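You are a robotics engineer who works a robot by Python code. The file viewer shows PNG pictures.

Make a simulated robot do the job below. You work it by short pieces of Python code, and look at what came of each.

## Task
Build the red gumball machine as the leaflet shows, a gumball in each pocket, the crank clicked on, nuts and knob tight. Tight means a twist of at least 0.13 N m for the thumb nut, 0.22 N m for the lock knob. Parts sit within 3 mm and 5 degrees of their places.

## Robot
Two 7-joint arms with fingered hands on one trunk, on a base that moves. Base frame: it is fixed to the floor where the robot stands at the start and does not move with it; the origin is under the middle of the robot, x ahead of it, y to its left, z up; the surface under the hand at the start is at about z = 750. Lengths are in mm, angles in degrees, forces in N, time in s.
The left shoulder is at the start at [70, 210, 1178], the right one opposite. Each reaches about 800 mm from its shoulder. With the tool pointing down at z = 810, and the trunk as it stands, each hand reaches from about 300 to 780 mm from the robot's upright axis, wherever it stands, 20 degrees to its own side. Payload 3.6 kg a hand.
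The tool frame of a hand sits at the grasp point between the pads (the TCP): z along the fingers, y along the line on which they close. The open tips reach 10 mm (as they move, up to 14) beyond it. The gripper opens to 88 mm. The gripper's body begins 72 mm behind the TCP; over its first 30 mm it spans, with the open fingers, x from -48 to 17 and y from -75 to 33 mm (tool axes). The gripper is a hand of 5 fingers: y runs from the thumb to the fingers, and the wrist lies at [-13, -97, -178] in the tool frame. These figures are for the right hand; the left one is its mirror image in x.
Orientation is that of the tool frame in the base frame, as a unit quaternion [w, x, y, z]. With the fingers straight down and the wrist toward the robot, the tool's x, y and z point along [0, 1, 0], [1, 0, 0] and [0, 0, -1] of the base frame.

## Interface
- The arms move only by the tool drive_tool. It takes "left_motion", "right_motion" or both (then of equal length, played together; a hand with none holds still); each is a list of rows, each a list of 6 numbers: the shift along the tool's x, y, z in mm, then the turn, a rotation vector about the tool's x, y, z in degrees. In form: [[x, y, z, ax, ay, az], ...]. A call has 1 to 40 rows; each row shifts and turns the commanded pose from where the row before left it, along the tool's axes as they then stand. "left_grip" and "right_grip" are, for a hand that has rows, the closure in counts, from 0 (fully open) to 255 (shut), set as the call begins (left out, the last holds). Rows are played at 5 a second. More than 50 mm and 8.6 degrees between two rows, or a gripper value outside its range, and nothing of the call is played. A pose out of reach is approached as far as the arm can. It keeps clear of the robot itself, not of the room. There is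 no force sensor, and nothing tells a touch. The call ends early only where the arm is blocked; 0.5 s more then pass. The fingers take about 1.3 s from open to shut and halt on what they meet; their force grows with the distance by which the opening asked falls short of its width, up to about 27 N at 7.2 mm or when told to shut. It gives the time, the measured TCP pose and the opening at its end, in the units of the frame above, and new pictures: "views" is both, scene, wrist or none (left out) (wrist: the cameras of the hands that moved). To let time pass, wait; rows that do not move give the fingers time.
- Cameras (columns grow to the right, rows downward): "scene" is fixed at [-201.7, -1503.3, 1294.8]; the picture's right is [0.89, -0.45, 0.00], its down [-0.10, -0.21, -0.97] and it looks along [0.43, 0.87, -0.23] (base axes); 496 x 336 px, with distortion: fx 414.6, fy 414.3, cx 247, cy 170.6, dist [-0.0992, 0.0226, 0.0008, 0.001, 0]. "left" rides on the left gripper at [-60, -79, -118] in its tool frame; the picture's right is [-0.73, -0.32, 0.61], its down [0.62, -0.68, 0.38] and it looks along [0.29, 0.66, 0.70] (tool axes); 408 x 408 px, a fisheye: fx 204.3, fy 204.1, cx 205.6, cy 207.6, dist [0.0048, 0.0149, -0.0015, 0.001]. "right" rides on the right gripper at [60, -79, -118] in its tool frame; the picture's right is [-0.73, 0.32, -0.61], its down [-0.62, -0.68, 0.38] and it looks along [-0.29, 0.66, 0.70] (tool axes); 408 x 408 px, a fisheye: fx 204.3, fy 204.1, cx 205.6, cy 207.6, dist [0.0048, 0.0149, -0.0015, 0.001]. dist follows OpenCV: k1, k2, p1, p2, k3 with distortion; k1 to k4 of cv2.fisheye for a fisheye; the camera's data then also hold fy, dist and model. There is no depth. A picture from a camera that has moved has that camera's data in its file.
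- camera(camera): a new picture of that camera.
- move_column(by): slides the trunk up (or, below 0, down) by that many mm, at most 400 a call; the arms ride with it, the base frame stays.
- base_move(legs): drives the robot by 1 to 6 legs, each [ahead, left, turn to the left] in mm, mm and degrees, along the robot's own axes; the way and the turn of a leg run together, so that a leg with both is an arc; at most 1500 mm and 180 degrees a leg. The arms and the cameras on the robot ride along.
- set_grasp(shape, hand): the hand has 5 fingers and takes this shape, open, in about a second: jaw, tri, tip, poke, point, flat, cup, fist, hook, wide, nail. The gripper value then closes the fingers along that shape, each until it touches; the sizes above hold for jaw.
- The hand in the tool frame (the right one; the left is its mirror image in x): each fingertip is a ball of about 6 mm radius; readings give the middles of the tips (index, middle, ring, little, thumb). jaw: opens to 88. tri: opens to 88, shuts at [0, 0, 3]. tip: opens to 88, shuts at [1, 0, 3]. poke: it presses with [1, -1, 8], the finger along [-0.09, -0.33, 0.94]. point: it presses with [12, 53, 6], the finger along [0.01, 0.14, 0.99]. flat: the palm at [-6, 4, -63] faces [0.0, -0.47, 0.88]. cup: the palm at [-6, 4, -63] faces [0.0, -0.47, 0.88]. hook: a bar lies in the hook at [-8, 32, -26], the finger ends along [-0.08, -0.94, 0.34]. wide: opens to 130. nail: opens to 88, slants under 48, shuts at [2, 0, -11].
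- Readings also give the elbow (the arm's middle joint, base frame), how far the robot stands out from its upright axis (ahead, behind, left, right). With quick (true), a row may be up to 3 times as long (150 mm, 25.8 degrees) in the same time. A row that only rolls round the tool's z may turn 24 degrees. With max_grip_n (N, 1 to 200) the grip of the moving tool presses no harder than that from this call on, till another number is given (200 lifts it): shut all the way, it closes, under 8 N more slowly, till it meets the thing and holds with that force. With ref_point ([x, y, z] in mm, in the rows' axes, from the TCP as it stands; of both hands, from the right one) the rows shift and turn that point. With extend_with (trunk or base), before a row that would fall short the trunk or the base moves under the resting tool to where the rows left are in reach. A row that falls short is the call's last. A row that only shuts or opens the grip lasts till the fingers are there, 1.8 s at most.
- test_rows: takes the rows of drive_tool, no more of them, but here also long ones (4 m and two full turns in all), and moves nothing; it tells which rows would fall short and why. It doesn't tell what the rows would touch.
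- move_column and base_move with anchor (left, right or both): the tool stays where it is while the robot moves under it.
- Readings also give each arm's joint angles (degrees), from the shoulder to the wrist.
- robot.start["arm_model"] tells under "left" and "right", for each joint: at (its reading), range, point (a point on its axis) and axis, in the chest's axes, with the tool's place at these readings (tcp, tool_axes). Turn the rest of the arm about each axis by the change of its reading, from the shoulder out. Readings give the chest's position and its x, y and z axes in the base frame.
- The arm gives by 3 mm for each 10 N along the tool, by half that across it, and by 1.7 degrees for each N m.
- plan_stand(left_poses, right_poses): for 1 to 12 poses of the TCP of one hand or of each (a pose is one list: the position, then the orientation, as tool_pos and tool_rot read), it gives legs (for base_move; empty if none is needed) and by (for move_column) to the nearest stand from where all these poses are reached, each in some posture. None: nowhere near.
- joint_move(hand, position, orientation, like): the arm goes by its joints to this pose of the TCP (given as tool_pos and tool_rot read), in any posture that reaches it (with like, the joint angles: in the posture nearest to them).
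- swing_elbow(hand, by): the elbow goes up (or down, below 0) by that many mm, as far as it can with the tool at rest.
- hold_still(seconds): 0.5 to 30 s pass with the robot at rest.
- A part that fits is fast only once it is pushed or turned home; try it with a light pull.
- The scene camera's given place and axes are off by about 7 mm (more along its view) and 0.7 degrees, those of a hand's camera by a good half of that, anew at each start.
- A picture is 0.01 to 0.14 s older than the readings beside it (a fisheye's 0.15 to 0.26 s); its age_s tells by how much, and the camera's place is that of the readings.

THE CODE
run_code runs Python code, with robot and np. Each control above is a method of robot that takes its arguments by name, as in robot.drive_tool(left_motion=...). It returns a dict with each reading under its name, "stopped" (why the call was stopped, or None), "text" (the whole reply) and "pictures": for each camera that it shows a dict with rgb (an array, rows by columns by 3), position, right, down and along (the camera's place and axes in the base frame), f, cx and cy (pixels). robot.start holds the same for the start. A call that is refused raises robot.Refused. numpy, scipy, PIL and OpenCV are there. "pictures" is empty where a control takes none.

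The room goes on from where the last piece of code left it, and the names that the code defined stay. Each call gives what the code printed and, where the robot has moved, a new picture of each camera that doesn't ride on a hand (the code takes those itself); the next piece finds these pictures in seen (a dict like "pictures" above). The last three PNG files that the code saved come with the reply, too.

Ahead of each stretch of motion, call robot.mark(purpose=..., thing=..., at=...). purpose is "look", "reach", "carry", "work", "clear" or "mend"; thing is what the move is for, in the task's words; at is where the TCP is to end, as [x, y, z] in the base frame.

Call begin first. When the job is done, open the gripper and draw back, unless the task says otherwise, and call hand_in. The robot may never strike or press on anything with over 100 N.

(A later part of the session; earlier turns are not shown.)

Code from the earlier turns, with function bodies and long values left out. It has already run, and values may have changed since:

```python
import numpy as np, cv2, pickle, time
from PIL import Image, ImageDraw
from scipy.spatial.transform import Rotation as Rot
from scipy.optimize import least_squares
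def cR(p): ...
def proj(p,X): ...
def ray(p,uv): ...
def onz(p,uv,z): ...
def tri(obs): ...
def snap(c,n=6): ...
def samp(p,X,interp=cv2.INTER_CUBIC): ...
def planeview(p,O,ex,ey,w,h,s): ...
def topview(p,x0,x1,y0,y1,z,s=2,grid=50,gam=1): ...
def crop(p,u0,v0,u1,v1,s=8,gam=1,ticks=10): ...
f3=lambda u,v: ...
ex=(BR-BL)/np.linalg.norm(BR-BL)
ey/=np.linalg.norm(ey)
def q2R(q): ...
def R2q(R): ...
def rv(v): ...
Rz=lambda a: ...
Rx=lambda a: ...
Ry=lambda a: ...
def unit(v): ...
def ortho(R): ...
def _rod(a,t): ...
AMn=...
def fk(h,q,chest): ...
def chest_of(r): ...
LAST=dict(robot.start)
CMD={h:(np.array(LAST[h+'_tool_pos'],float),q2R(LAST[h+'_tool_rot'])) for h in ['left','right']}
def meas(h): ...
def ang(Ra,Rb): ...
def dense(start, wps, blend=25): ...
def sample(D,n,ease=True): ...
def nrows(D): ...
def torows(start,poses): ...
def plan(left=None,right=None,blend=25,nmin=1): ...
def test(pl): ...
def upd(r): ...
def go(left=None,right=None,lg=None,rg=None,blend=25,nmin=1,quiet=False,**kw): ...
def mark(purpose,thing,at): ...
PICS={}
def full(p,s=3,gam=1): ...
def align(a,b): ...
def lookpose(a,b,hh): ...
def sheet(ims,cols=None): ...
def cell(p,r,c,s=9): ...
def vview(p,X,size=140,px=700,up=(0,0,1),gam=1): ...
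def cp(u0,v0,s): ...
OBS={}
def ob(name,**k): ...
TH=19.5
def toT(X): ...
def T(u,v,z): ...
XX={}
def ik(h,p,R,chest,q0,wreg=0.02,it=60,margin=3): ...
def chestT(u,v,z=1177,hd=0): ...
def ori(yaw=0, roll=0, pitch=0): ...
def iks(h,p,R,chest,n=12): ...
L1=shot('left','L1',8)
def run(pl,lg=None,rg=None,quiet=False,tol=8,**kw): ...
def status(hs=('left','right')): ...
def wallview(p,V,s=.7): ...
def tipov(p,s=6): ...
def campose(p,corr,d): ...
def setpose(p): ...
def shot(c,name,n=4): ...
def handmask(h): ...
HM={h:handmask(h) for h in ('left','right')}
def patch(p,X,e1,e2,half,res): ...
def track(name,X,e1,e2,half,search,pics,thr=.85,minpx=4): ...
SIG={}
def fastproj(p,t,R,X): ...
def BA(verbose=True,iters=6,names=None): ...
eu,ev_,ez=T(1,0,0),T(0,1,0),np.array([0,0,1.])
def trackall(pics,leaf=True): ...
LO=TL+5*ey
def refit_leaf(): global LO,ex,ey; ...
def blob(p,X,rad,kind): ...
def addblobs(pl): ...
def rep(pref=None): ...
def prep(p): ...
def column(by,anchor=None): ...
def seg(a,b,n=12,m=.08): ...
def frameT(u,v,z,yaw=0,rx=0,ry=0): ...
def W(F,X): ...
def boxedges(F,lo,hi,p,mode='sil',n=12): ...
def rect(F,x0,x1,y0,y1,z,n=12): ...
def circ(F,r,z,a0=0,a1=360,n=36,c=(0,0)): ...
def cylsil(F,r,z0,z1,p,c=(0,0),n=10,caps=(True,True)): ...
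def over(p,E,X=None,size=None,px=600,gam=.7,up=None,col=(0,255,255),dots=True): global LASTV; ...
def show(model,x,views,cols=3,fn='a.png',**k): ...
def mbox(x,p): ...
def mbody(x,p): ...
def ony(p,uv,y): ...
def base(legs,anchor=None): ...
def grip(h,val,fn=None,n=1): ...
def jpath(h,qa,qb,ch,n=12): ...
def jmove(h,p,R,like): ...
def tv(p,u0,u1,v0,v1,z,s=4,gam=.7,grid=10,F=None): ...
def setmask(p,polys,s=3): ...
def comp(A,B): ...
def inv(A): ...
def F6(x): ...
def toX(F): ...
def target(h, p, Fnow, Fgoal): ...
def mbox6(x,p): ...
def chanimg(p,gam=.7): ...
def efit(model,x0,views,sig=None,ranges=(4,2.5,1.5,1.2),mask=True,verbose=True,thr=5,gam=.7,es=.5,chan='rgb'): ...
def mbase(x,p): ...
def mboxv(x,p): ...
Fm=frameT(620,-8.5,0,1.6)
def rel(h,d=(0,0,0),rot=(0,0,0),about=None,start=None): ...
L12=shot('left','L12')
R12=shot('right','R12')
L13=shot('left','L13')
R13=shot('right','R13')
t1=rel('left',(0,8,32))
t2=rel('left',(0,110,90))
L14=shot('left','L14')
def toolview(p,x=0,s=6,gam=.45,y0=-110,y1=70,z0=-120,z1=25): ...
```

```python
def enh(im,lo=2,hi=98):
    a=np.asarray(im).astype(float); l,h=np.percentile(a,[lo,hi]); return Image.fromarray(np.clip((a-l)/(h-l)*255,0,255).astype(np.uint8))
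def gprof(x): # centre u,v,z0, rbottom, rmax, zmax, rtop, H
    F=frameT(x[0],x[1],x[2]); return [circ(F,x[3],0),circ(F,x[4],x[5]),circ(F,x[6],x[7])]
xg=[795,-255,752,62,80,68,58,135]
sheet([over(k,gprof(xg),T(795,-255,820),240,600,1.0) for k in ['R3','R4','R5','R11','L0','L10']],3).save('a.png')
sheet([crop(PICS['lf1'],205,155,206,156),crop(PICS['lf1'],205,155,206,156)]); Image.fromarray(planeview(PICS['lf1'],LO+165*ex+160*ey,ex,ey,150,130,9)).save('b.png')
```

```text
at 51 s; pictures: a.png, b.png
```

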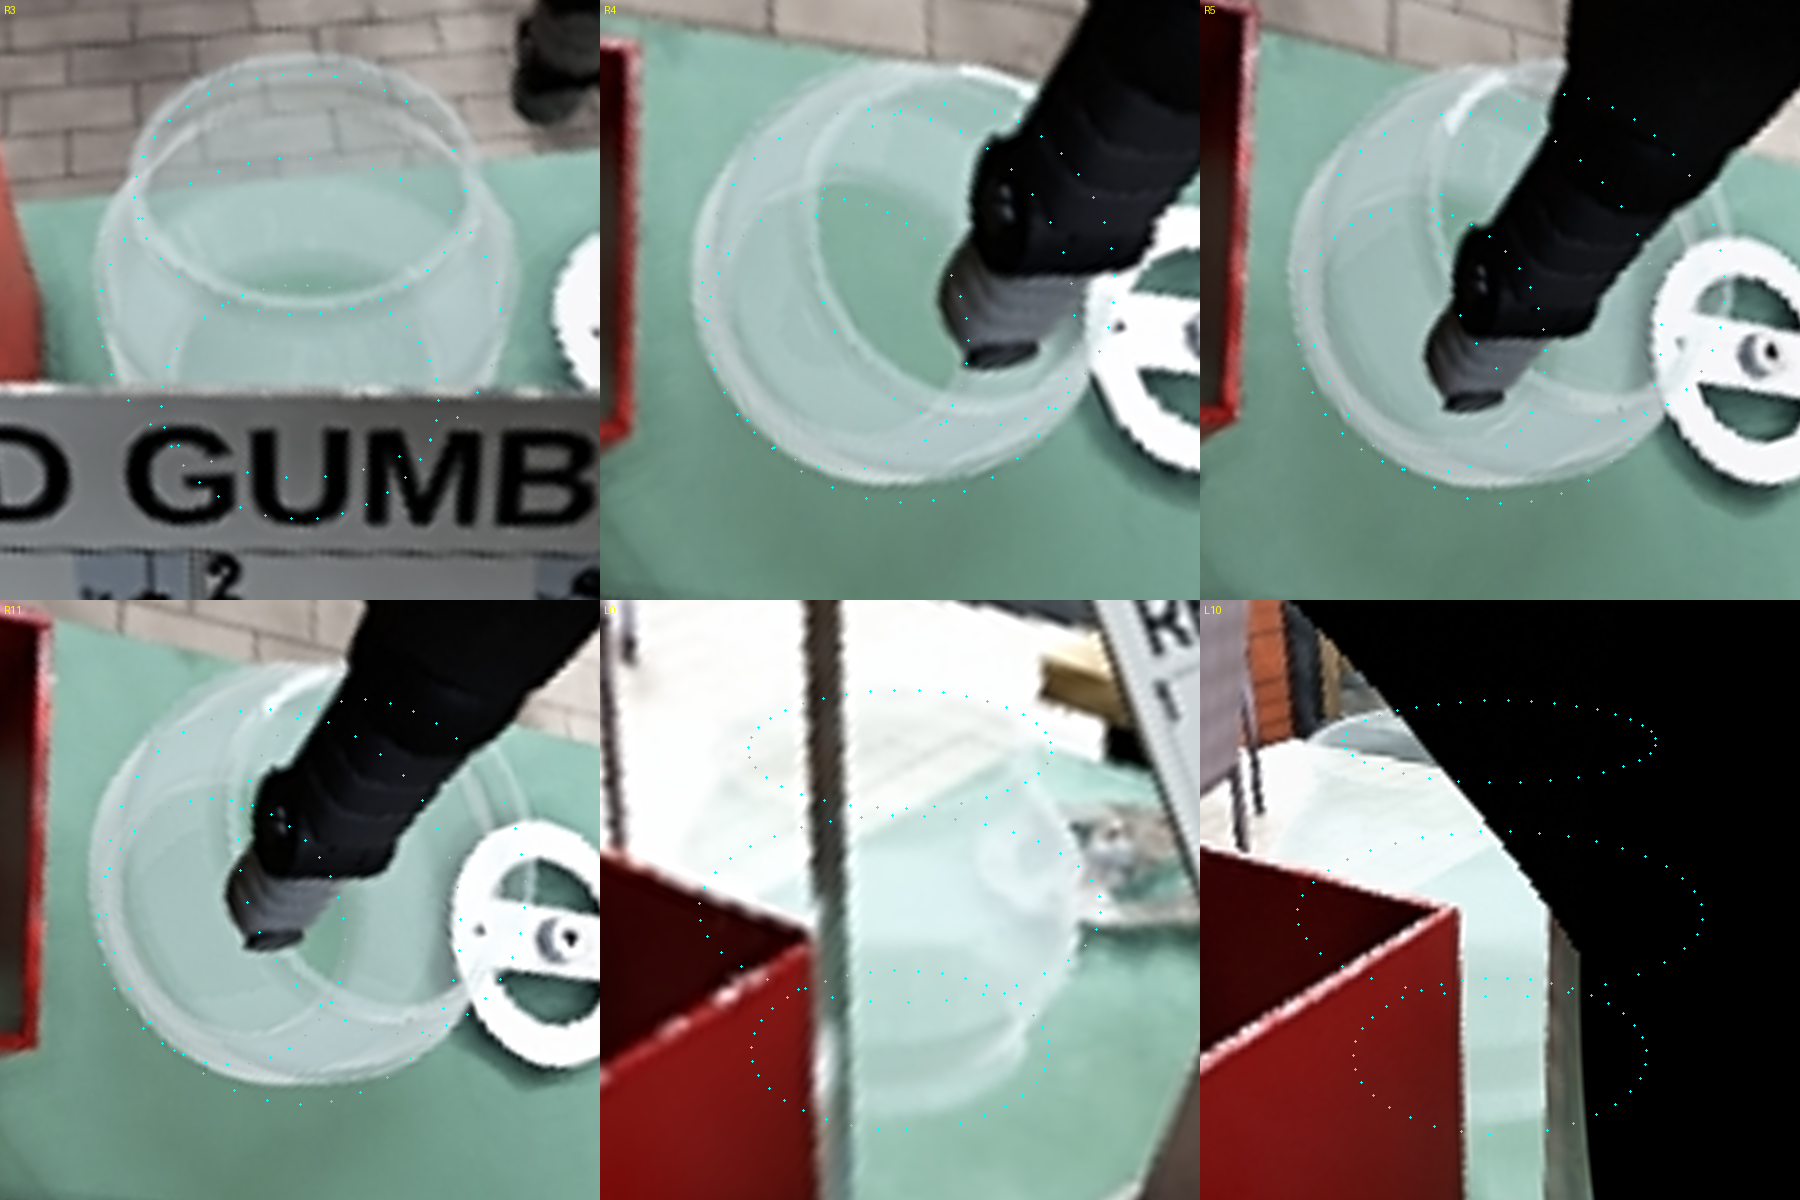

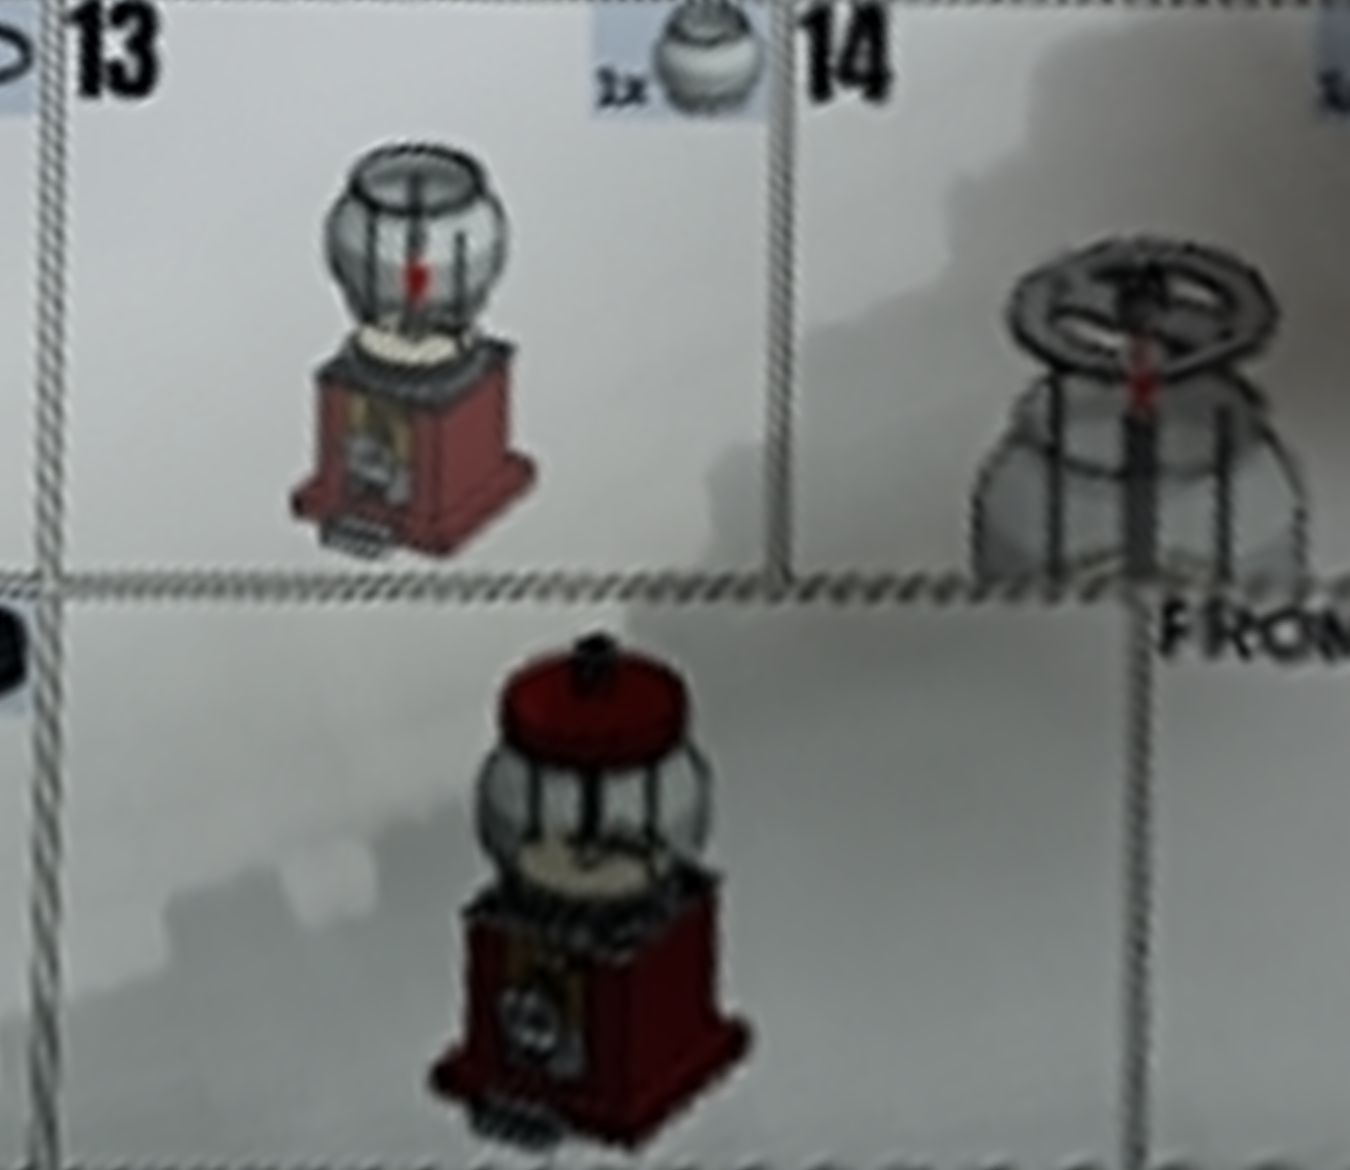

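```python
def swivel_sols(h,p,R,ch,n=24):
    # all elbow places on the circle, with joint angles (normal shoulder branch)
    m=AMn[h]; out=[]
    q0=np.array([70,45,-70,100,30,-45,45.]) 
    S=fk(h,q0,ch)[2][1]; Wp=p+R@np.array([12.6 if h=='left' else -12.6,-96.9,-177.8]); d=np.linalg.norm(Wp-S)
    if d>600 or d<235: return d,[]
    a=(Wp-S)/d; up=unit(ez-a*a[2]); side=np.cross(up,a)*(1 if h=='left' else -1)
    l1,l2=308.3,293.0; t=(d*d+l1*l1-l2*l2)/(2*d); r=np.sqrt(max(l1*l1-t*t,1))
    for ph in np.arange(-15,181,15):
        E=S+a*t+r*(np.cos(np.radians(ph))*up+np.sin(np.radians(ph))*side)
        def f(q):
            pp,RR,pts,_=fk(h,q,ch); return np.r_[pp-p,200*Rot.from_matrix(RR@R.T).as_rotvec(),.2*(pts[3]-E)]
        best=None
        for qi in (q0,np.array([110,30,-130,90,60,-45,0.]),np.array([40,40,-20,90,60,-45,-60.])):
            s=least_squares(f,qi,bounds=([-66,-23,-200,2,-250,-130,-250],[170,90,200,150,250,0,250]),max_nfev=30)
            if best is None or s.cost<best.cost: best=s
            if best.cost<2: break
        q=best.x; mg=np.minimum(q-m['rng'][:,0],m['rng'][:,1]-q)
        if best.cost<8: out.append((ph,q,E,Wp,mg.min(),int(mg.argmin())+1)); q0=q
    return d,out
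LEAF=[LO+a*ex for a in np.arange(0,416,15)]+[LO+b*ey for b in np.arange(0,297,15)]
LEAF=np.array(LEAF)
def segd(P,a,b):
    t=np.clip((P-a)@(b-a)/((b-a)@(b-a)),0,1); return np.linalg.norm(P-a-t[:,None]*(b-a),axis=1).min()
ROD=np.array([T(620,-8,z) for z in range(790,1115,10)])
def survey(h,p,R,ch):
    d,o=swivel_sols(h,p,R,ch); print('dist %.0f'%d,'wrist',np.round(toT(p+R@np.array([12.6 if h=='left' else -12.6,-96.9,-177.8]))))
    for ph,q,E,Wp,mg,j in o:
        if mg>0: print('  ph',ph,np.round(q),'elbow',np.round(toT(E)),'margin %.0f j%d'%(mg,j),'leaf %.0f rod %.0f'%(segd(LEAF,E,Wp),segd(ROD,E,Wp)))
survey('right',T(782,-137,822),ori(91),chestT(250,-93,1286))
survey('right',T(556,-8,1200),ori(0),chestT(250,-93,1400))
survey('right',T(556,-8,1200),ori(0),chestT(200,-93,1286))
survey('right',T(556,-8,850),ori(0),chestT(250,-93,1286))
survey('left',T(556,-8,850),ori(0),chestT(200,-93,1286))
survey('left',T(620,56,850),ori(-90),chestT(200,-93,1286))
```

```text
dist 562 wrist [ 796. -234. 1000.]
  ph 60 [  74.   14. -125.   52.  154.  -37.  -91.] elbow [ 605. -356. 1185.] margin 10 j5 leaf 118 rod 285
  ph 75 [  68.   17. -110.   52.  134.  -41.  -82.] elbow [ 593. -368. 1163.] margin 30 j5 leaf 105 rod 286
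  ph 90 [ 61.  18. -95.  52. 116. -46. -77.] elbow [ 580. -374. 1139.] margin 35 j6 leaf 90 rod 285
  ph 105 [ 54.  18. -79.  52. 101. -53. -74.] elbow [ 565. -372. 1115.] margin 28 j6 leaf 72 rod 284
  ph 120 [ 48.  16. -64.  52.  87. -59. -73.] elbow [ 551. -364. 1093.] margin 22 j6 leaf 54 rod 282
  ph 135 [ 42.  12. -49.  52.  74. -66. -75.] elbow [ 537. -349. 1074.] margin 15 j6 leaf 39 rod 278
  ph 150 [ 38.   7. -34.  52.  62. -72. -77.] elbow [ 525. -328. 1059.] margin 9 j6 leaf 27 rod 271
  ph 165 [ 35.   2. -21.  53.  50. -78. -81.] elbow [ 516. -303. 1050.] margin 3 j6 leaf 20 rod 262
dist 318 wrist [ 459.  -21. 1378.]
  ph 15 [ 151.  -23. -119.  127.   86.  -46.  145.] elbow [ 462. -164. 1633.] margin 0 j2 leaf 421 rod 313
  ph 30 [ 139.  -17. -116.  127.   81.  -60.  143.] elbow [ 516. -193. 1608.] margin 6 j2 leaf 421 rod 313
  ph 45 [ 126.  -11. -112.  127.   76.  -73.  141.] elbow [ 562. -219. 1568.] margin 8 j6 leaf 421 rod 313
dist 355 wrist [ 459.  -21. 1378.]
  ph 0 [ 170.  -15. -125.  119.  121.  -36.  103.] elbow [ 335. -204. 1570.] margin 0 j1 leaf 421 rod 313
  ph 15 [ 159.   -8. -119.  119.  108.  -48.  111.] elbow [ 389. -238. 1562.] margin 11 j1 leaf 421 rod 313
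  ph 30 [ 147.   -3. -112.  119.   99.  -61.  115.] elbow [ 441. -265. 1538.] margin 20 j6 leaf 421 rod 313
  ph 45 [ 136.    1. -104.  119.   91.  -74.  116.] elbow [ 488. -285. 1501.] margin 7 j6 leaf 421 rod 313
dist 409 wrist [ 459.  -21. 1028.]
  ph 60 [  84.  -21. -140.  105.   43.  -77.  150.] elbow [ 594. -178. 1235.] margin 2 j2 leaf 163 rod 131
dist 340 wrist [ 459.    5. 1028.]
  ph 60 [  83.   18. -143.  122.   15.  -76.  138.] elbow [ 560.  194. 1227.] margin 4 j3 leaf 205 rod 148
  ph 75 [  74.   27. -132.  122.   12.  -79.  125.] elbow [ 533.  238. 1189.] margin 2 j6 leaf 205 rod 157
  ph 150 [  1.  29. -50. 122. -12. -79.  58.] elbow [ 292.  245. 1008.] margin 2 j6 leaf 205 rod 161
  ph 165 [ -9.  20. -39. 122. -16. -76.  44.] elbow [246. 202. 992.] margin 5 j6 leaf 205 rod 161
  ph 180 [-16.   9. -29. 122. -19. -72.  31.] elbow [208. 150. 986.] margin 9 j6 leaf 205 rod 161
dist 449 wrist [ 633.  153. 1028.]
  ph 60 [  81.   44. -128.   95.  131.  -23.  -79.] elbow [ 498.  313. 1233.] margin 19 j3 leaf 280 rod 161
  ph 75 [  67.   49. -108.   95.  111.  -33.  -66.] elbow [ 469.  330. 1194.] margin 39 j3 leaf 280 rod 161
  ph 90 [ 51.  50. -85.  95.  97. -44. -62.] elbow [ 438.  334. 1151.] margin 37 j6 leaf 280 rod 161
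  ph 105 [ 35.  47. -62.  95.  87. -55. -62.] elbow [ 409.  324. 1109.] margin 26 j6 leaf 280 rod 161
  ph 120 [ 23.  41. -43.  95.  78. -66. -63.] elbow [ 384.  302. 1070.] margin 15 j6 leaf 280 rod 161
  ph 135 [ 15.  32. -28.  95.  69. -77. -67.] elbow [ 363.  267. 1036.] margin 4 j6 leaf 280 rod 161
at 51 s; pictures: none, as the robot has not moved
```

```python
Fbody=frameT(794.4,-73.3,753,1.3)
mark('reach','body',W(Fbody,[-12,-63.5,70]))
upd(robot.set_grasp(shape='jaw',hand='left')) if False else None
column(120,'right'); base([[45,0,0]],'right')
Rb=ori(91.3); pb=W(Fbody,[-12,-63.5,70])
pl=plan(right=[(pb+[0,0,130],Rb)],left=[(T(680,215,1020),ori(-55,0,0))]); test(pl)
```

```text
left T [ 659.88  123.51 1018.7 ] errT [0. 0. 0.] rerr [0. 0. 0.] gap 58.2 
   q [26.4, 68.7, -46.2, 132.1, 32.3, -59.5, 67.2] elbowT [ 357.81  389.71 1194.7 ]
right T [ 794.11 -138.21 1028.9 ] errT [0. 0. 0.] rerr [0. 0. 0.] gap 86.7 
   q [102.9, 17.7, -125.2, 93.7, 57.2, -53.2, 94.9] elbowT [ 575.98 -375.82 1353.7 ]
t 53.6 chestT [ 214.24  -93.9  1303.  ] stopped None
left T [ 702.66  123.   1018.7 ] errT [0. 0. 0.] rerr [0. 0. 0.] gap 58.2 
   q [26.4, 68.8, -46.1, 132.3, 32.3, -59.4, 67.3] elbowT [ 402.16  394.8  1194.6 ]
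right T [ 793.43 -137.75 1030.5 ] errT [0. 0. 0.] rerr [0. 0. 0.] gap 86.7 
   q [103.8, 20.5, -124.6, 105.1, 52.0, -59.0, 102.7] elbowT [ 615.45 -393.19 1359.1 ]
t 55.4 chestT [ 259.08  -92.81 1304.5 ] stopped None
[602.0, 267.0, 563.0, 363.0] [273.3, -3.5, 19.3]
14 rows: every row is in reach
left fingertips at the last pose, as now bent (base frame): [[593.0, 404.0, 1016.0], [602.0, 416.0, 1016.0], [579.0, 449.0, 1067.0], [583.0, 459.0, 1072.0], [542.0, 450.0, 1017.0]]
right fingertips at the last pose, as now bent (base frame): [[765.0, 174.0, 949.0], [776.0, 183.0, 949.0], [789.0, 188.0, 952.0], [802.0, 190.0, 968.0], [803.0, 86.0, 951.0]]
at 55 s; pictures: scene
```

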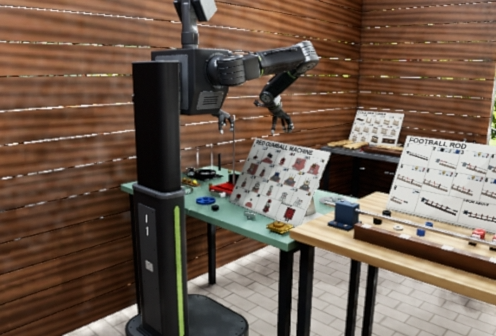

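```python
run(pl,rg=180)
R15=shot('right','R15');L15=shot('left','L15')
full(R15,3,.7).save('a.png');full(L15,3,.7).save('b.png')
```

```text
left T [ 681.29  215.12 1019.3 ] errT [ 1.29  0.12 -0.7 ] rerr [-0.11 -0.02 -0.14] gap 58.2 
   q [32.8, 83.6, -48.8, 114.5, 99.3, -45.4, -35.7] elbowT [ 373.37  420.17 1265.1 ]
right T [ 783.6  -137.03  952.4 ] errT [-0.24  0.02 -0.6 ] rerr [ 0.05  0.34 -0.18] gap 25.1 
   q [77.7, 28.3, -102.7, 76.4, 117.3, -45.1, -59.8] elbowT [ 601.93 -424.48 1234.3 ]
t 58.8 chestT [ 259.5   -94.02 1302.4 ] stopped None
at 59 s; pictures: scene, a.png, b.png
```

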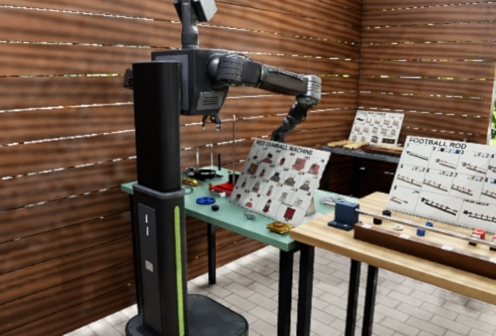

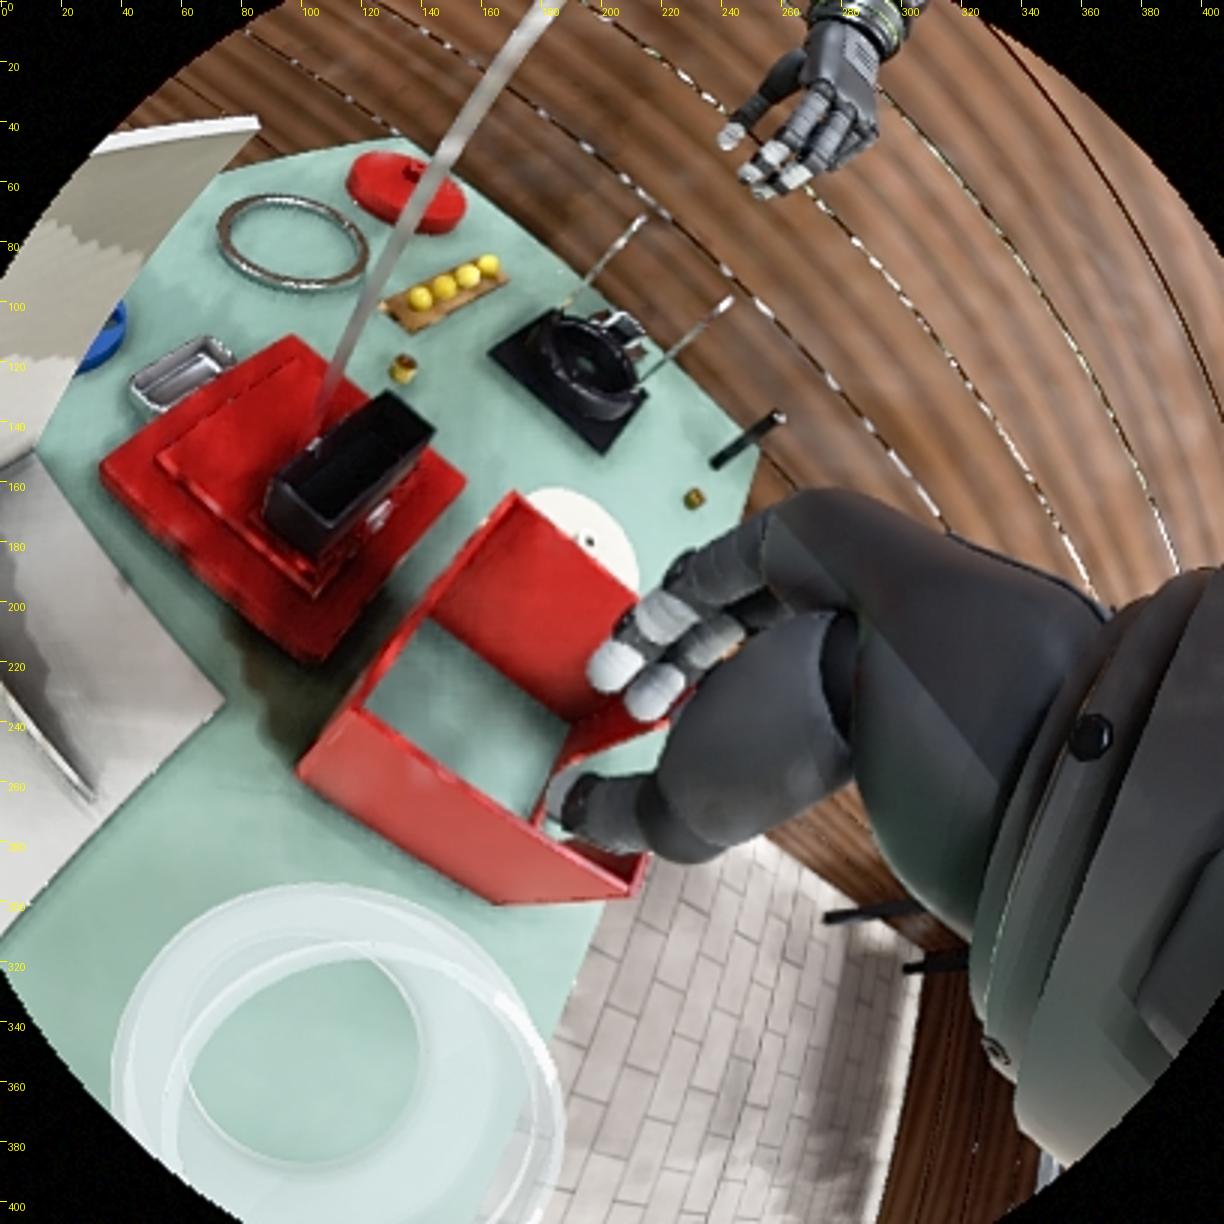

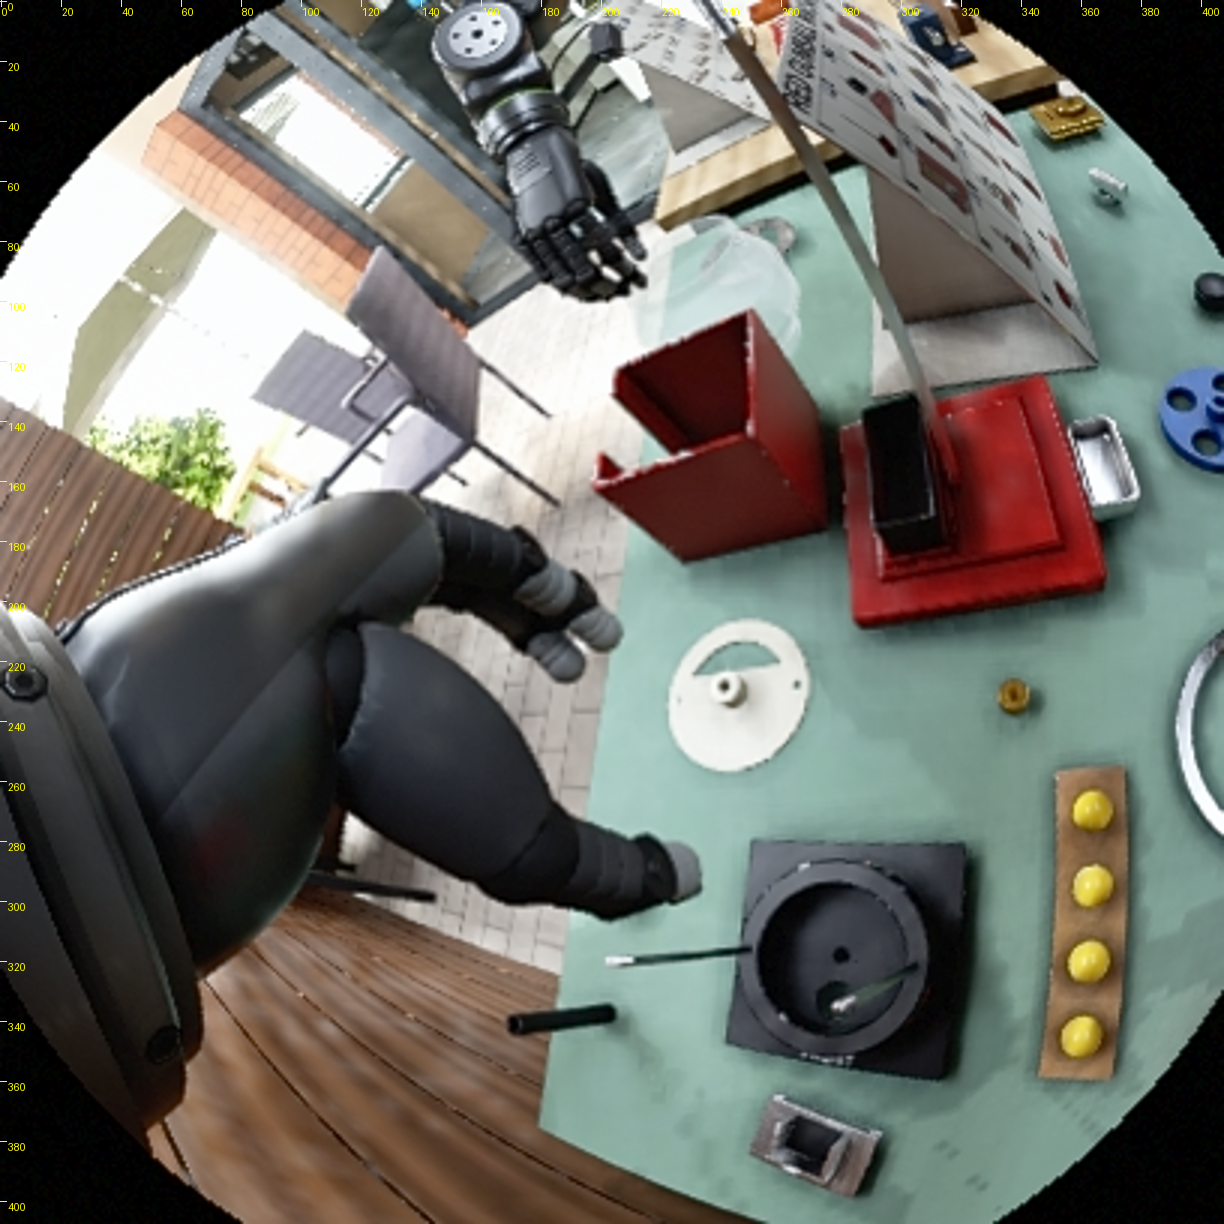

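```python
def bl(k,n,rad,kind='dark',at=None):
    p=PICS[n]; X=XX[k]
    if at is not None: X=p['position']+ray(p,at)*np.linalg.norm(X-p['position'])
    hm_=HM[p['cam']].copy(); HM[p['cam']][:]=0; uv=blob(p,X,rad,kind); HM[p['cam']][:]=hm_
    if uv is not None: OBS.setdefault(k,{})[n]=uv
for k,r_ in (('wh_hole',7),('wh_h1',6),('wh_h2',6),('nut1',5.5)): bl(k,'L15',r_)
bl('wh_hole','R15',7,at=f3(589,541)); bl('nut1','L14',4.5); bl('wh_h2','L14',5)
for i in range(4): bl(f'ball{i}','L15',17,'yellow')
XX['deckhole']=T(702,286,760)
for n in ('L1','L2','L4','L5','L9','L15'): bl('deckhole',n,8)
XX['wheelhole']=T(420,-38,772); bl('wheelhole','R0',6,at=f3(211,801)); bl('wheelhole','L0',6,at=f3(1214,466))
ob('body_NR',R15=f3(297,773),L15=f3(752,309),L10=f3(1142,223),L9=f3(1209,466),R5=f3(377,886))
ob('body_NL',R15=f3(514,490),L10=f3(905,379),R5=f3(126,711))
ob('body_FL',L15=f3(593,485),L10=f3(733,291),L9=f3(912,484),R5=f3(298,515))
ob('body_FR',R15=f3(636,898),L10=f3(927,177),L9=f3(1044,379),R5=f3(491,668))
ob('tie_far',R15=f3(730,298),L15=f3(607,962),L1=f3(754,380),L2=f3(792,403),L3=cp(170,110,7)(524,427))
ob('tie_near',R15=f3(645,217),L15=f3(838,1005),L1=f3(849,455),L2=f3(909,500),L3=cp(170,110,7)(772,742))
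ob('sp_top',R15=f3(781,415),L15=f3(513,1025),L5=f3(757,562),L6=f3(668,366),L2=f3(678,457))
ob('deck_NR',R15=f3(486,352),L15=f3(967,843),L2=f3(1057,587),L1=f3(1006,545),L9=f3(841,1042))
ob('deck_FR',R15=f3(604,454),L15=f3(752,841),L2=f3(928,469),L1=f3(891,445),L9=f3(748,865))
for k in ('tie_far','tie_near','sp_top'): SIG[k]=1.0
for k in ('body_NR','body_NL','body_FL','body_FR','deck_NR','deck_FR'): SIG[k]=.7
pics=[k for k in PICS if k not in('S1','R2','L7','L8','L9','L10','L11','L12','L13','R11','R12')]
print(trackall(pics)); BA(4); rep()
```

```text
665
left [-0.45  2.09  7.23 -0.05 -0.08 -0.04] +- [0.57 0.61 0.68 0.07 0.07 0.06]
right [-0.58 -2.38 -1.43 -0.02  0.2   0.14] +- [0.53 0.63 0.7  0.06 0.07 0.06]
scene [ 1.53 -0.64  3.46 -0.11 -0.49 -1.38] +- [6.78 6.93 6.81 0.17 0.15 0.35]
S0 5 med 0.30 [0. 0. 0. 0. 0. 0.]
lf0 37 med 0.06 [ 1.59 -0.25 -0.5   0.09  0.02 -0.12]
lf1 33 med 0.05 [-0.05  0.82 -0.08  0.01  0.02 -0.04]
lf2 16 med 0.07 [-0.86  0.08 -0.46 -0.03  0.01  0.03]
base_BL [701.43  75.42 775.  ] {'R0': 0.1, 'L0': 0.1}
base_FL [537.4   72.06 768.7 ] {'R0': 0.6, 'L0': 0.6}
base_FR [539.84 -93.27 773.68] {'R0': 0.4, 'L0': 0.4}
base_BR [705.43 -89.6  777.39] {'R0': 0.5, 'L0': 0.5}
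plat_FL [560.62  49.57 783.05] {'R0': 0.2, 'L0': 0.2}
plat_FR [564.01 -68.88 783.17] {'R0': 0.2, 'L0': 0.3}
plat_BL [680.17  51.8  780.58] {'R0': 0.1, 'L0': 0.1}
body_NL [729.53  -9.75 873.84] {'R0': 0.2, 'L0': 0.7, 'R15': 0.2, 'L10': 0.1, 'R5': 0.7}
body_NR [ 733.56 -142.23  874.13] {'R0': 1.1, 'L0': 1.8, 'R15': 27.6, 'L15': 0.5, 'L10': 0.3, 'L9': 0.8, 'R5': 0.6}
body_FL [858.96  -7.21 875.76] {'R0': 0.8, 'L0': 0.4, 'L15': 0.8, 'L10': 1.1, 'L9': 0.3, 'R5': 0.3}
body_FR [ 864.84 -138.45  874.01] {'R0': 0.9, 'L0': 0.3, 'R15': 0.6, 'L10': 0.3, 'L9': 1.4, 'R5': 0.8}
slot_L [862.48 -41.09 872.52] {'R0': 0.7, 'L0': 0.8}
slot_R [ 861.3  -103.41  874.75] {'R0': 0.1, 'L0': 0.1}
body_NLb [730.15 -11.52 751.76] {'R0': 0.2, 'L0': 0.2}
wh_hole [798.22 113.13 770.36] {'R0': 0.1, 'L0': 0.1, 'L1': 0.3, 'R1': 0.1, 'L2': 0.1, 'L3': 0.2, 'R3': 0.8, 'R4': 0.1, 'R5': 0.1, 'L15': 0.2, 'R15': 0.3}
wh_h1 [848.03 115.86 755.21] {'R0': 0.3, 'L0': 0.4, 'L1': 0.5, 'R1': 0.3, 'L2': 0.2, 'L3': 0.2, 'R3': 1.0, 'L4': 0.2, 'R4': 0.0, 'L5': 0.2, 'R5': 0.1, 'L15': 0.8}
wh_h2 [748.77 110.57 755.45] {'R0': 0.2, 'L0': 0.3, 'L1': 0.3, 'L2': 0.2, 'L3': 0.3, 'R3': 1.1, 'R4': 0.3, 'R5': 0.1, 'L9': 0.4, 'L15': 0.1, 'L14': 0.1}
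nut2 [861.83 270.49 760.33] {'R0': 0.3, 'L0': 0.3}
deckc [770.8  218.98 760.07] {'R0': 0.4, 'L0': 0.4}
rodfoot [621.9   -8.77 784.63] {'R0': 0.4, 'L0': 0.4}
nut1 [602.46 133.2  763.84] {'L0': 0.4, 'R0': 0.3, 'L1': 0.2, 'L2': 0.1, 'L3': 0.2, 'L9': 0.2, 'L10': 0.7, 'L15': 0.4, 'L14': 0.3}
lidhole [422.66 348.05 791.76] {'L0': 0.3, 'L1': 0.1, 'L2': 0.2, 'L3': 0.2}
ball0 [558.19 321.5  770.34] {'L0': 0.4, 'L1': 0.2, 'L2': 0.6, 'L3': 0.3, 'L15': 0.5}
ball1 [559.04 281.46 767.08] {'L0': 0.4, 'L1': 0.3, 'L2': 0.3, 'L3': 0.6, 'L15': 0.8}
ball2 [559.75 242.19 766.71] {'L0': 0.2, 'L1': 0.2, 'L2': 0.2, 'L3': 0.3, 'L9': 0.0, 'L15': 0.2}
ball3 [559.38 201.47 769.34] {'L0': 0.7, 'L1': 0.2, 'L2': 0.4, 'L3': 0.4, 'L9': 0.6, 'L15': 2.0}
nut2h [866.07 273.32 763.19] {'L3': 0.0, 'L4': 0.2, 'L5': 0.2, 'L6': 0.1, 'L7': 0.2, 'L8': 0.2}
deckhole [700.34 287.01 762.24] {'L1': 0.3, 'L2': 0.2, 'L4': 0.1, 'L5': 0.1, 'L9': 0.2, 'L15': 0.4}
wheelhole [420. -38. 772.] {'R0': 1.1}
tie_far [749.25 287.75 920.05] {'R15': 0.6, 'L15': 0.5, 'L1': 0.7, 'L2': 0.4, 'L3': 0.5}
tie_near [650.75 286.34 920.43] {'R15': 0.3, 'L15': 0.6, 'L1': 0.3, 'L2': 0.5, 'L3': 1.1}
sp_top [871.68 362.67 845.88] {'R15': 1.3, 'L15': 0.5, 'L5': 0.6, 'L6': 0.6, 'L2': 1.0}
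deck_NR [631.61 217.25 760.07] {'R15': 0.1, 'L15': 0.8, 'L2': 0.0, 'L1': 0.6, 'L9': 0.5}
deck_FR [767.9  219.12 762.16] {'R15': 0.1, 'L15': 0.5, 'L2': 0.3, 'L1': 0.1, 'L9': 0.3}
at 59 s; pictures: none, as the robot has not moved
```

```python
OBS['body_NR']['R15']=f3(355,708); del OBS['wheelhole']
for k in ['base_BL','base_FL','base_FR','base_BR','plat_FL','plat_FR','plat_BL','slot_L','slot_R','body_NLb','nut2','deckc']: OBS.pop(k)
BA(False)
def mglobe(x,p):
    F=frameT(x[0],x[1],751); c=W(F,[0,0,x[4]]); d=c-p['position']; D=np.linalg.norm(d); d/=D; R_=x[3]
    e1=unit(np.cross(d,ez)); e2=np.cross(d,e1); a=np.linspace(0,2*np.pi,60,endpoint=False)[:,None]
    S=c-d*R_*R_/D+R_*np.sqrt(1-(R_/D)**2)*(np.cos(a)*e1+np.sin(a)*e2)
    return [S,circ(F,x[5],x[6],n=48),circ(F,x[2],0,n=36)]
xg=efit(mglobe,[806,-252,57,80,64,60,133],['R15','R3','R4','R5'],[5,5,3,3,5,3,5],thr=2.5,ranges=(4,3,2))
show(mglobe,xg,['R15','R3','R4'],3,gam=1.2)
toolview(R15,3,6).save('b.png')
```

```text
x [ 808.99 -259.58   58.68   84.19   56.32   62.47  133.17] 
 sd [0.2  0.17 0.19 0.15 0.49 0.2  0.4 ] 
 {'R15': (105, 0.35), 'R3': (140, 0.36), 'R4': (86, 0.24), 'R5': (65, 0.34)}
at 59 s; pictures: a.png, b.png
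```

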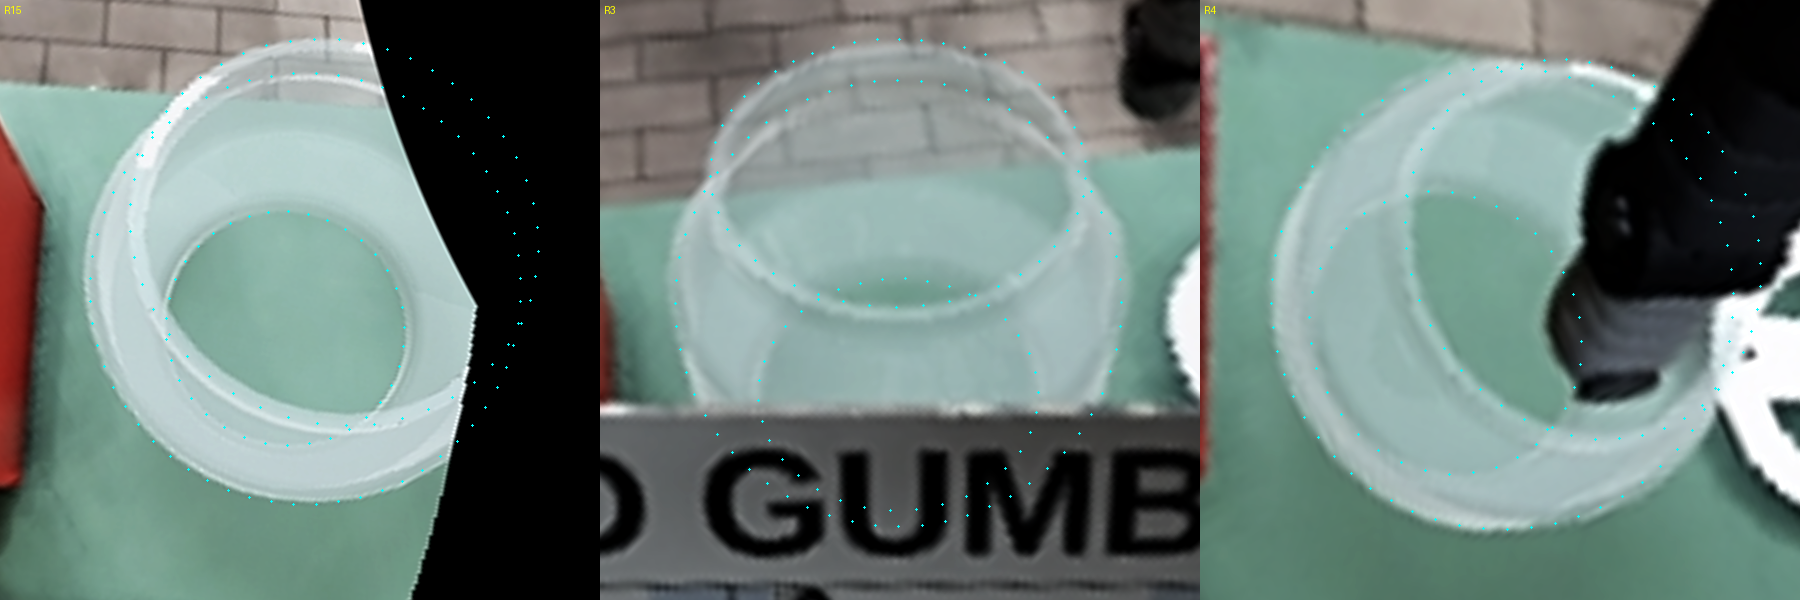

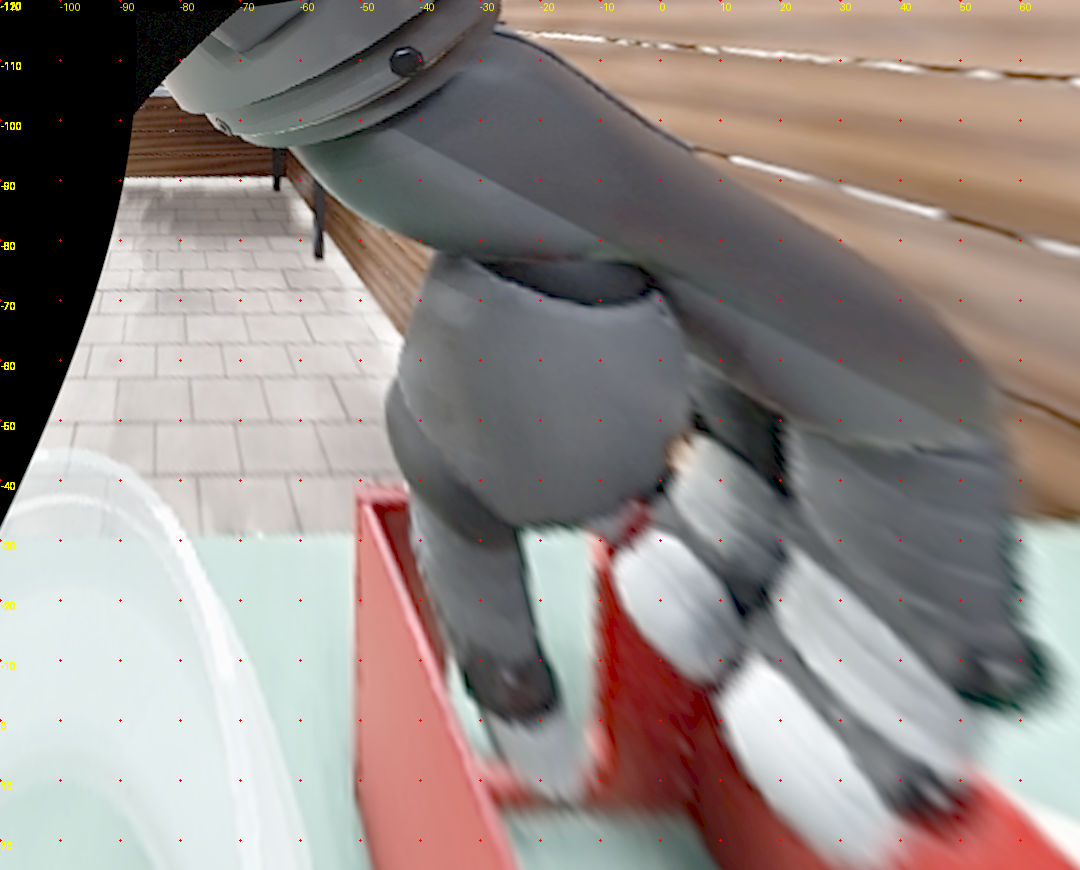

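```python
Fbody=frameT(796.7,-74.6,751.5,1.4); pb=W(Fbody,[-12,-64.5,72]); print(toT(pb))
go(right=[(pb+[0,0,65],Rb,30),(pb,Rb,12)])
R16=shot('right','R16')
grip('right',255,200,2)
R17=shot('right','R17');L17=shot('left','L17')
sheet([crop(R16,60,100,310,350,3,.6),crop(R17,60,100,310,350,3,.6),crop(L17,170,50,295,175,6,.6)],2).save('a.png')
```

```text
[ 786.28 -139.37  823.5 ]
right T [ 787.48 -139.26  820.9 ] errT [ 1.21  0.12 -2.6 ] rerr [ 0.3   0.42 -0.18] gap 25.1 
   q [61.2, 17.2, -99.0, 50.2, 122.2, -44.0, -80.9] elbowT [ 586.34 -369.94 1155.8 ]
t 61.1 chestT [ 259.39  -93.44 1303.  ] stopped None
right gap 0.0 [[4.5, 3.2, 2.8], [-7.4, 3.3, 2.5], [-22.7, 2.5, 0.0], [-35.8, 2.2, -9.6], [1.1, -7.3, 1.9]] T [ 787.1  -139.44  820.6 ] t 62.9 None
at 63 s; pictures: scene, a.png
```

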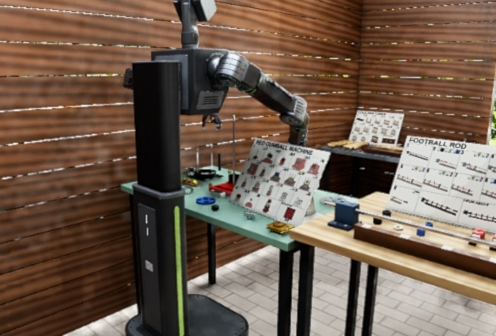

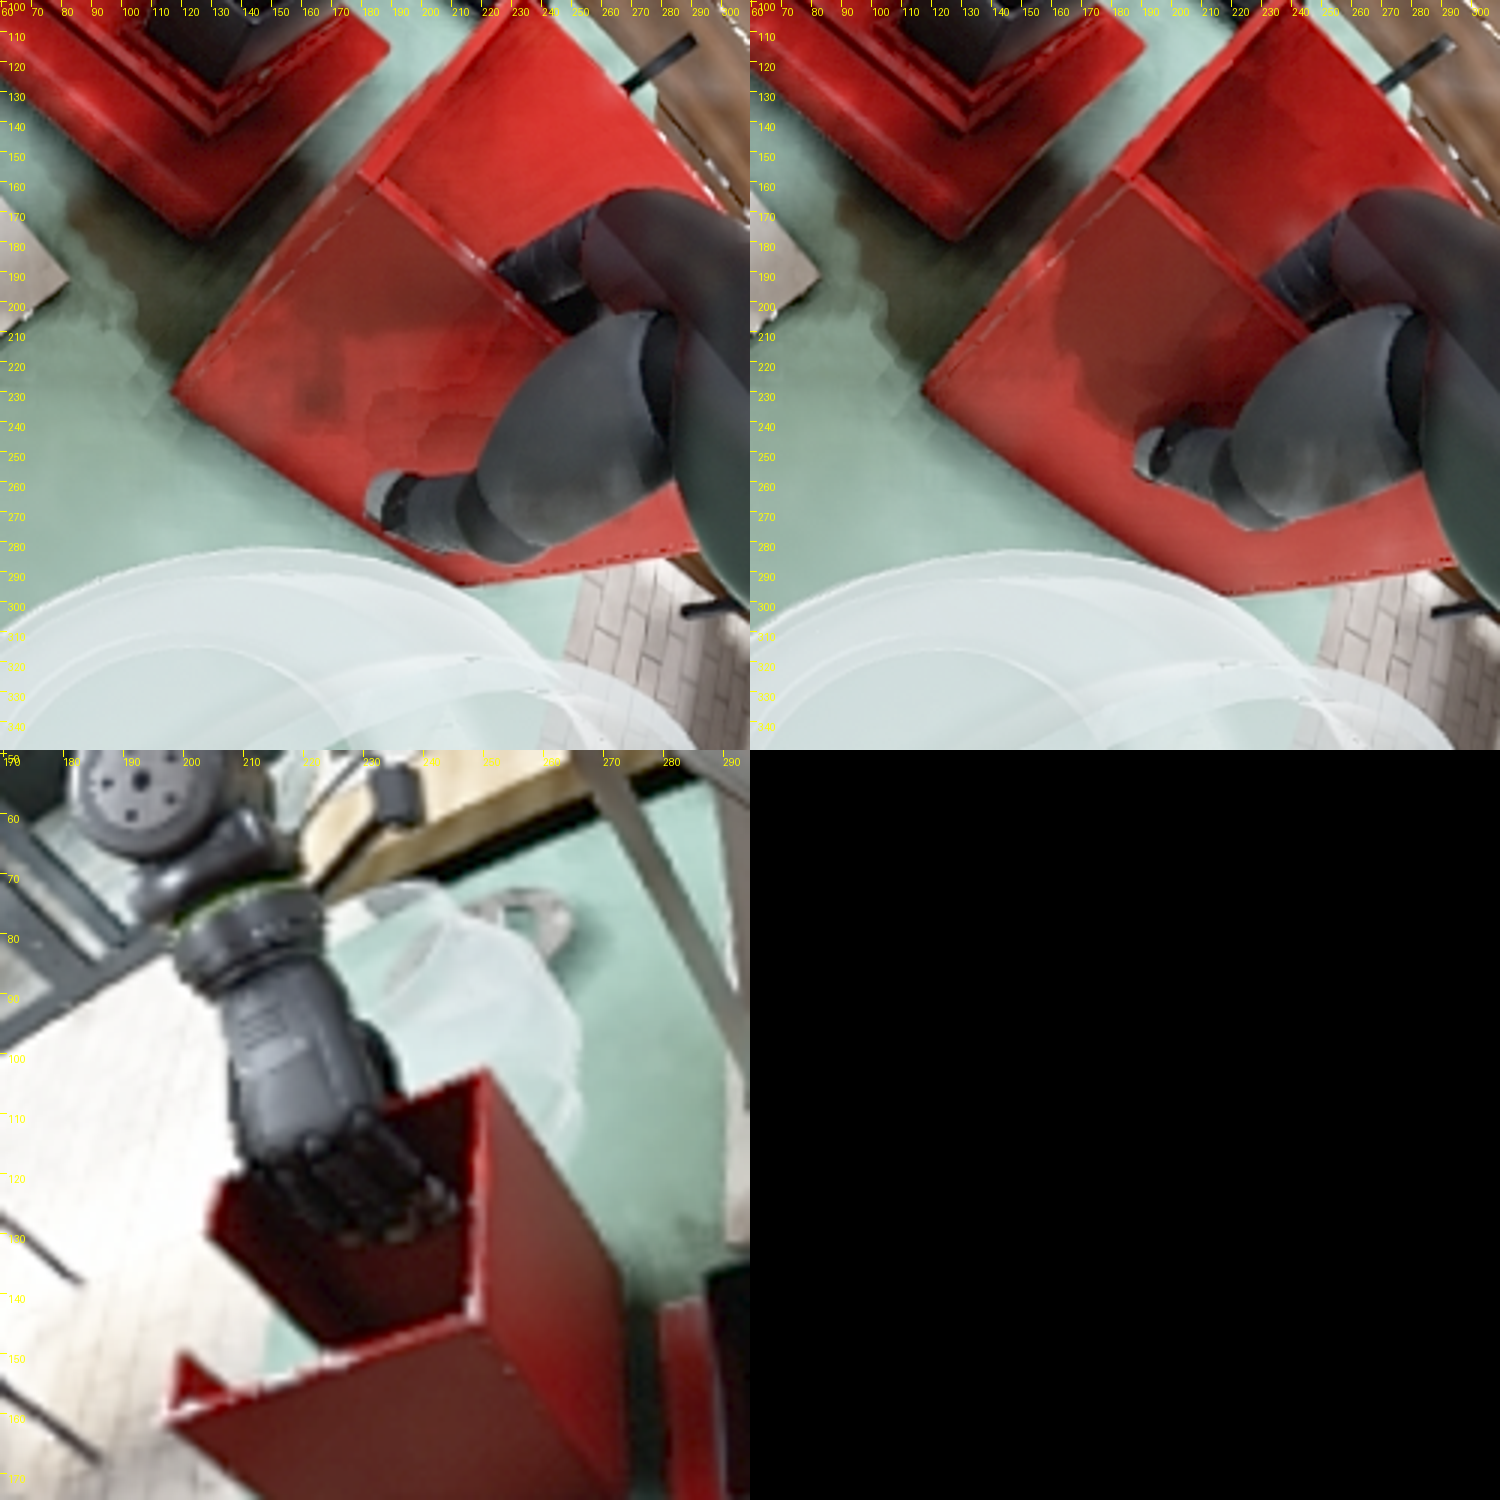

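```python
mark('carry','body',T(556,-8,850))
go(right=[rel('right',(0,0,20))+(6,)])
R18=shot('right','R18');L18=shot('left','L18'); print(LAST['right_fingertips'])
BODY=np.array([131.5,131.5,122.5]); BW=4.5; SLOT=60.5
def mbody6(x,p):
    F=F6(x); a,b,h=BODY[0]/2,BODY[1]/2,BODY[2]; s=SLOT/2
    E=boxedges(F,[-a,-b,0],[a,b,h],p,'sil',16)
    E=[e for e in E if not(abs(((e-F[0])@F[1])[:,0]-a).max()<.01 and abs(((e-F[0])@F[1])[:,2]-h).max()<.01)]
    return E+[W(F,seg([a,s,h],[a,b,h],5)),W(F,seg([a,-s,h],[a,-b,h],5))]
x16=efit(mbody6,[796.7,-74.6,751.5,1.4,0,0],['R16','L15'],[3,3,1,2,1,1],chan='red')
x18=efit(mbody6,x16+[0,0,18,0,2,0],['R18','L18'],[5,5,5,3,5,5],chan='red',ranges=(8,5,3,1.5))
show(mbody6,x18,['R18','L18'],2,px=800)
```

```text
right T [ 786.62 -139.9   841.9 ] errT [ 0.34 -0.53 -1.6 ] rerr [ 0.05  0.34 -0.18] gap 0.0 
   q [63.6, 19.6, -99.8, 55.6, 120.5, -43.7, -76.7] elbowT [ 590.24 -379.92 1168.5 ]
t 64.3 chestT [ 259.89  -93.52 1302.9 ] stopped None
[[5.4, 3.9, 4.7], [-5.3, 3.5, 2.7], [-22.5, 0.4, 0.2], [-34.7, 0.7, -10.4], [1.8, -6.0, 1.8]]
x [795.93 -76.01 752.68   2.93  -0.1    0.62] 
 sd [0.23 0.31 0.26 0.18 0.37 0.21] 
 {'R16': (53, 0.34), 'L15': (83, 0.18)}
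x [796.1  -76.37 771.78  -1.52   1.57   7.15] 
 sd [0.17 0.75 0.45 0.2  0.5  0.27] 
 {'R18': (34, 0.19), 'L18': (60, 0.36)}
at 64 s; pictures: scene, a.png
```

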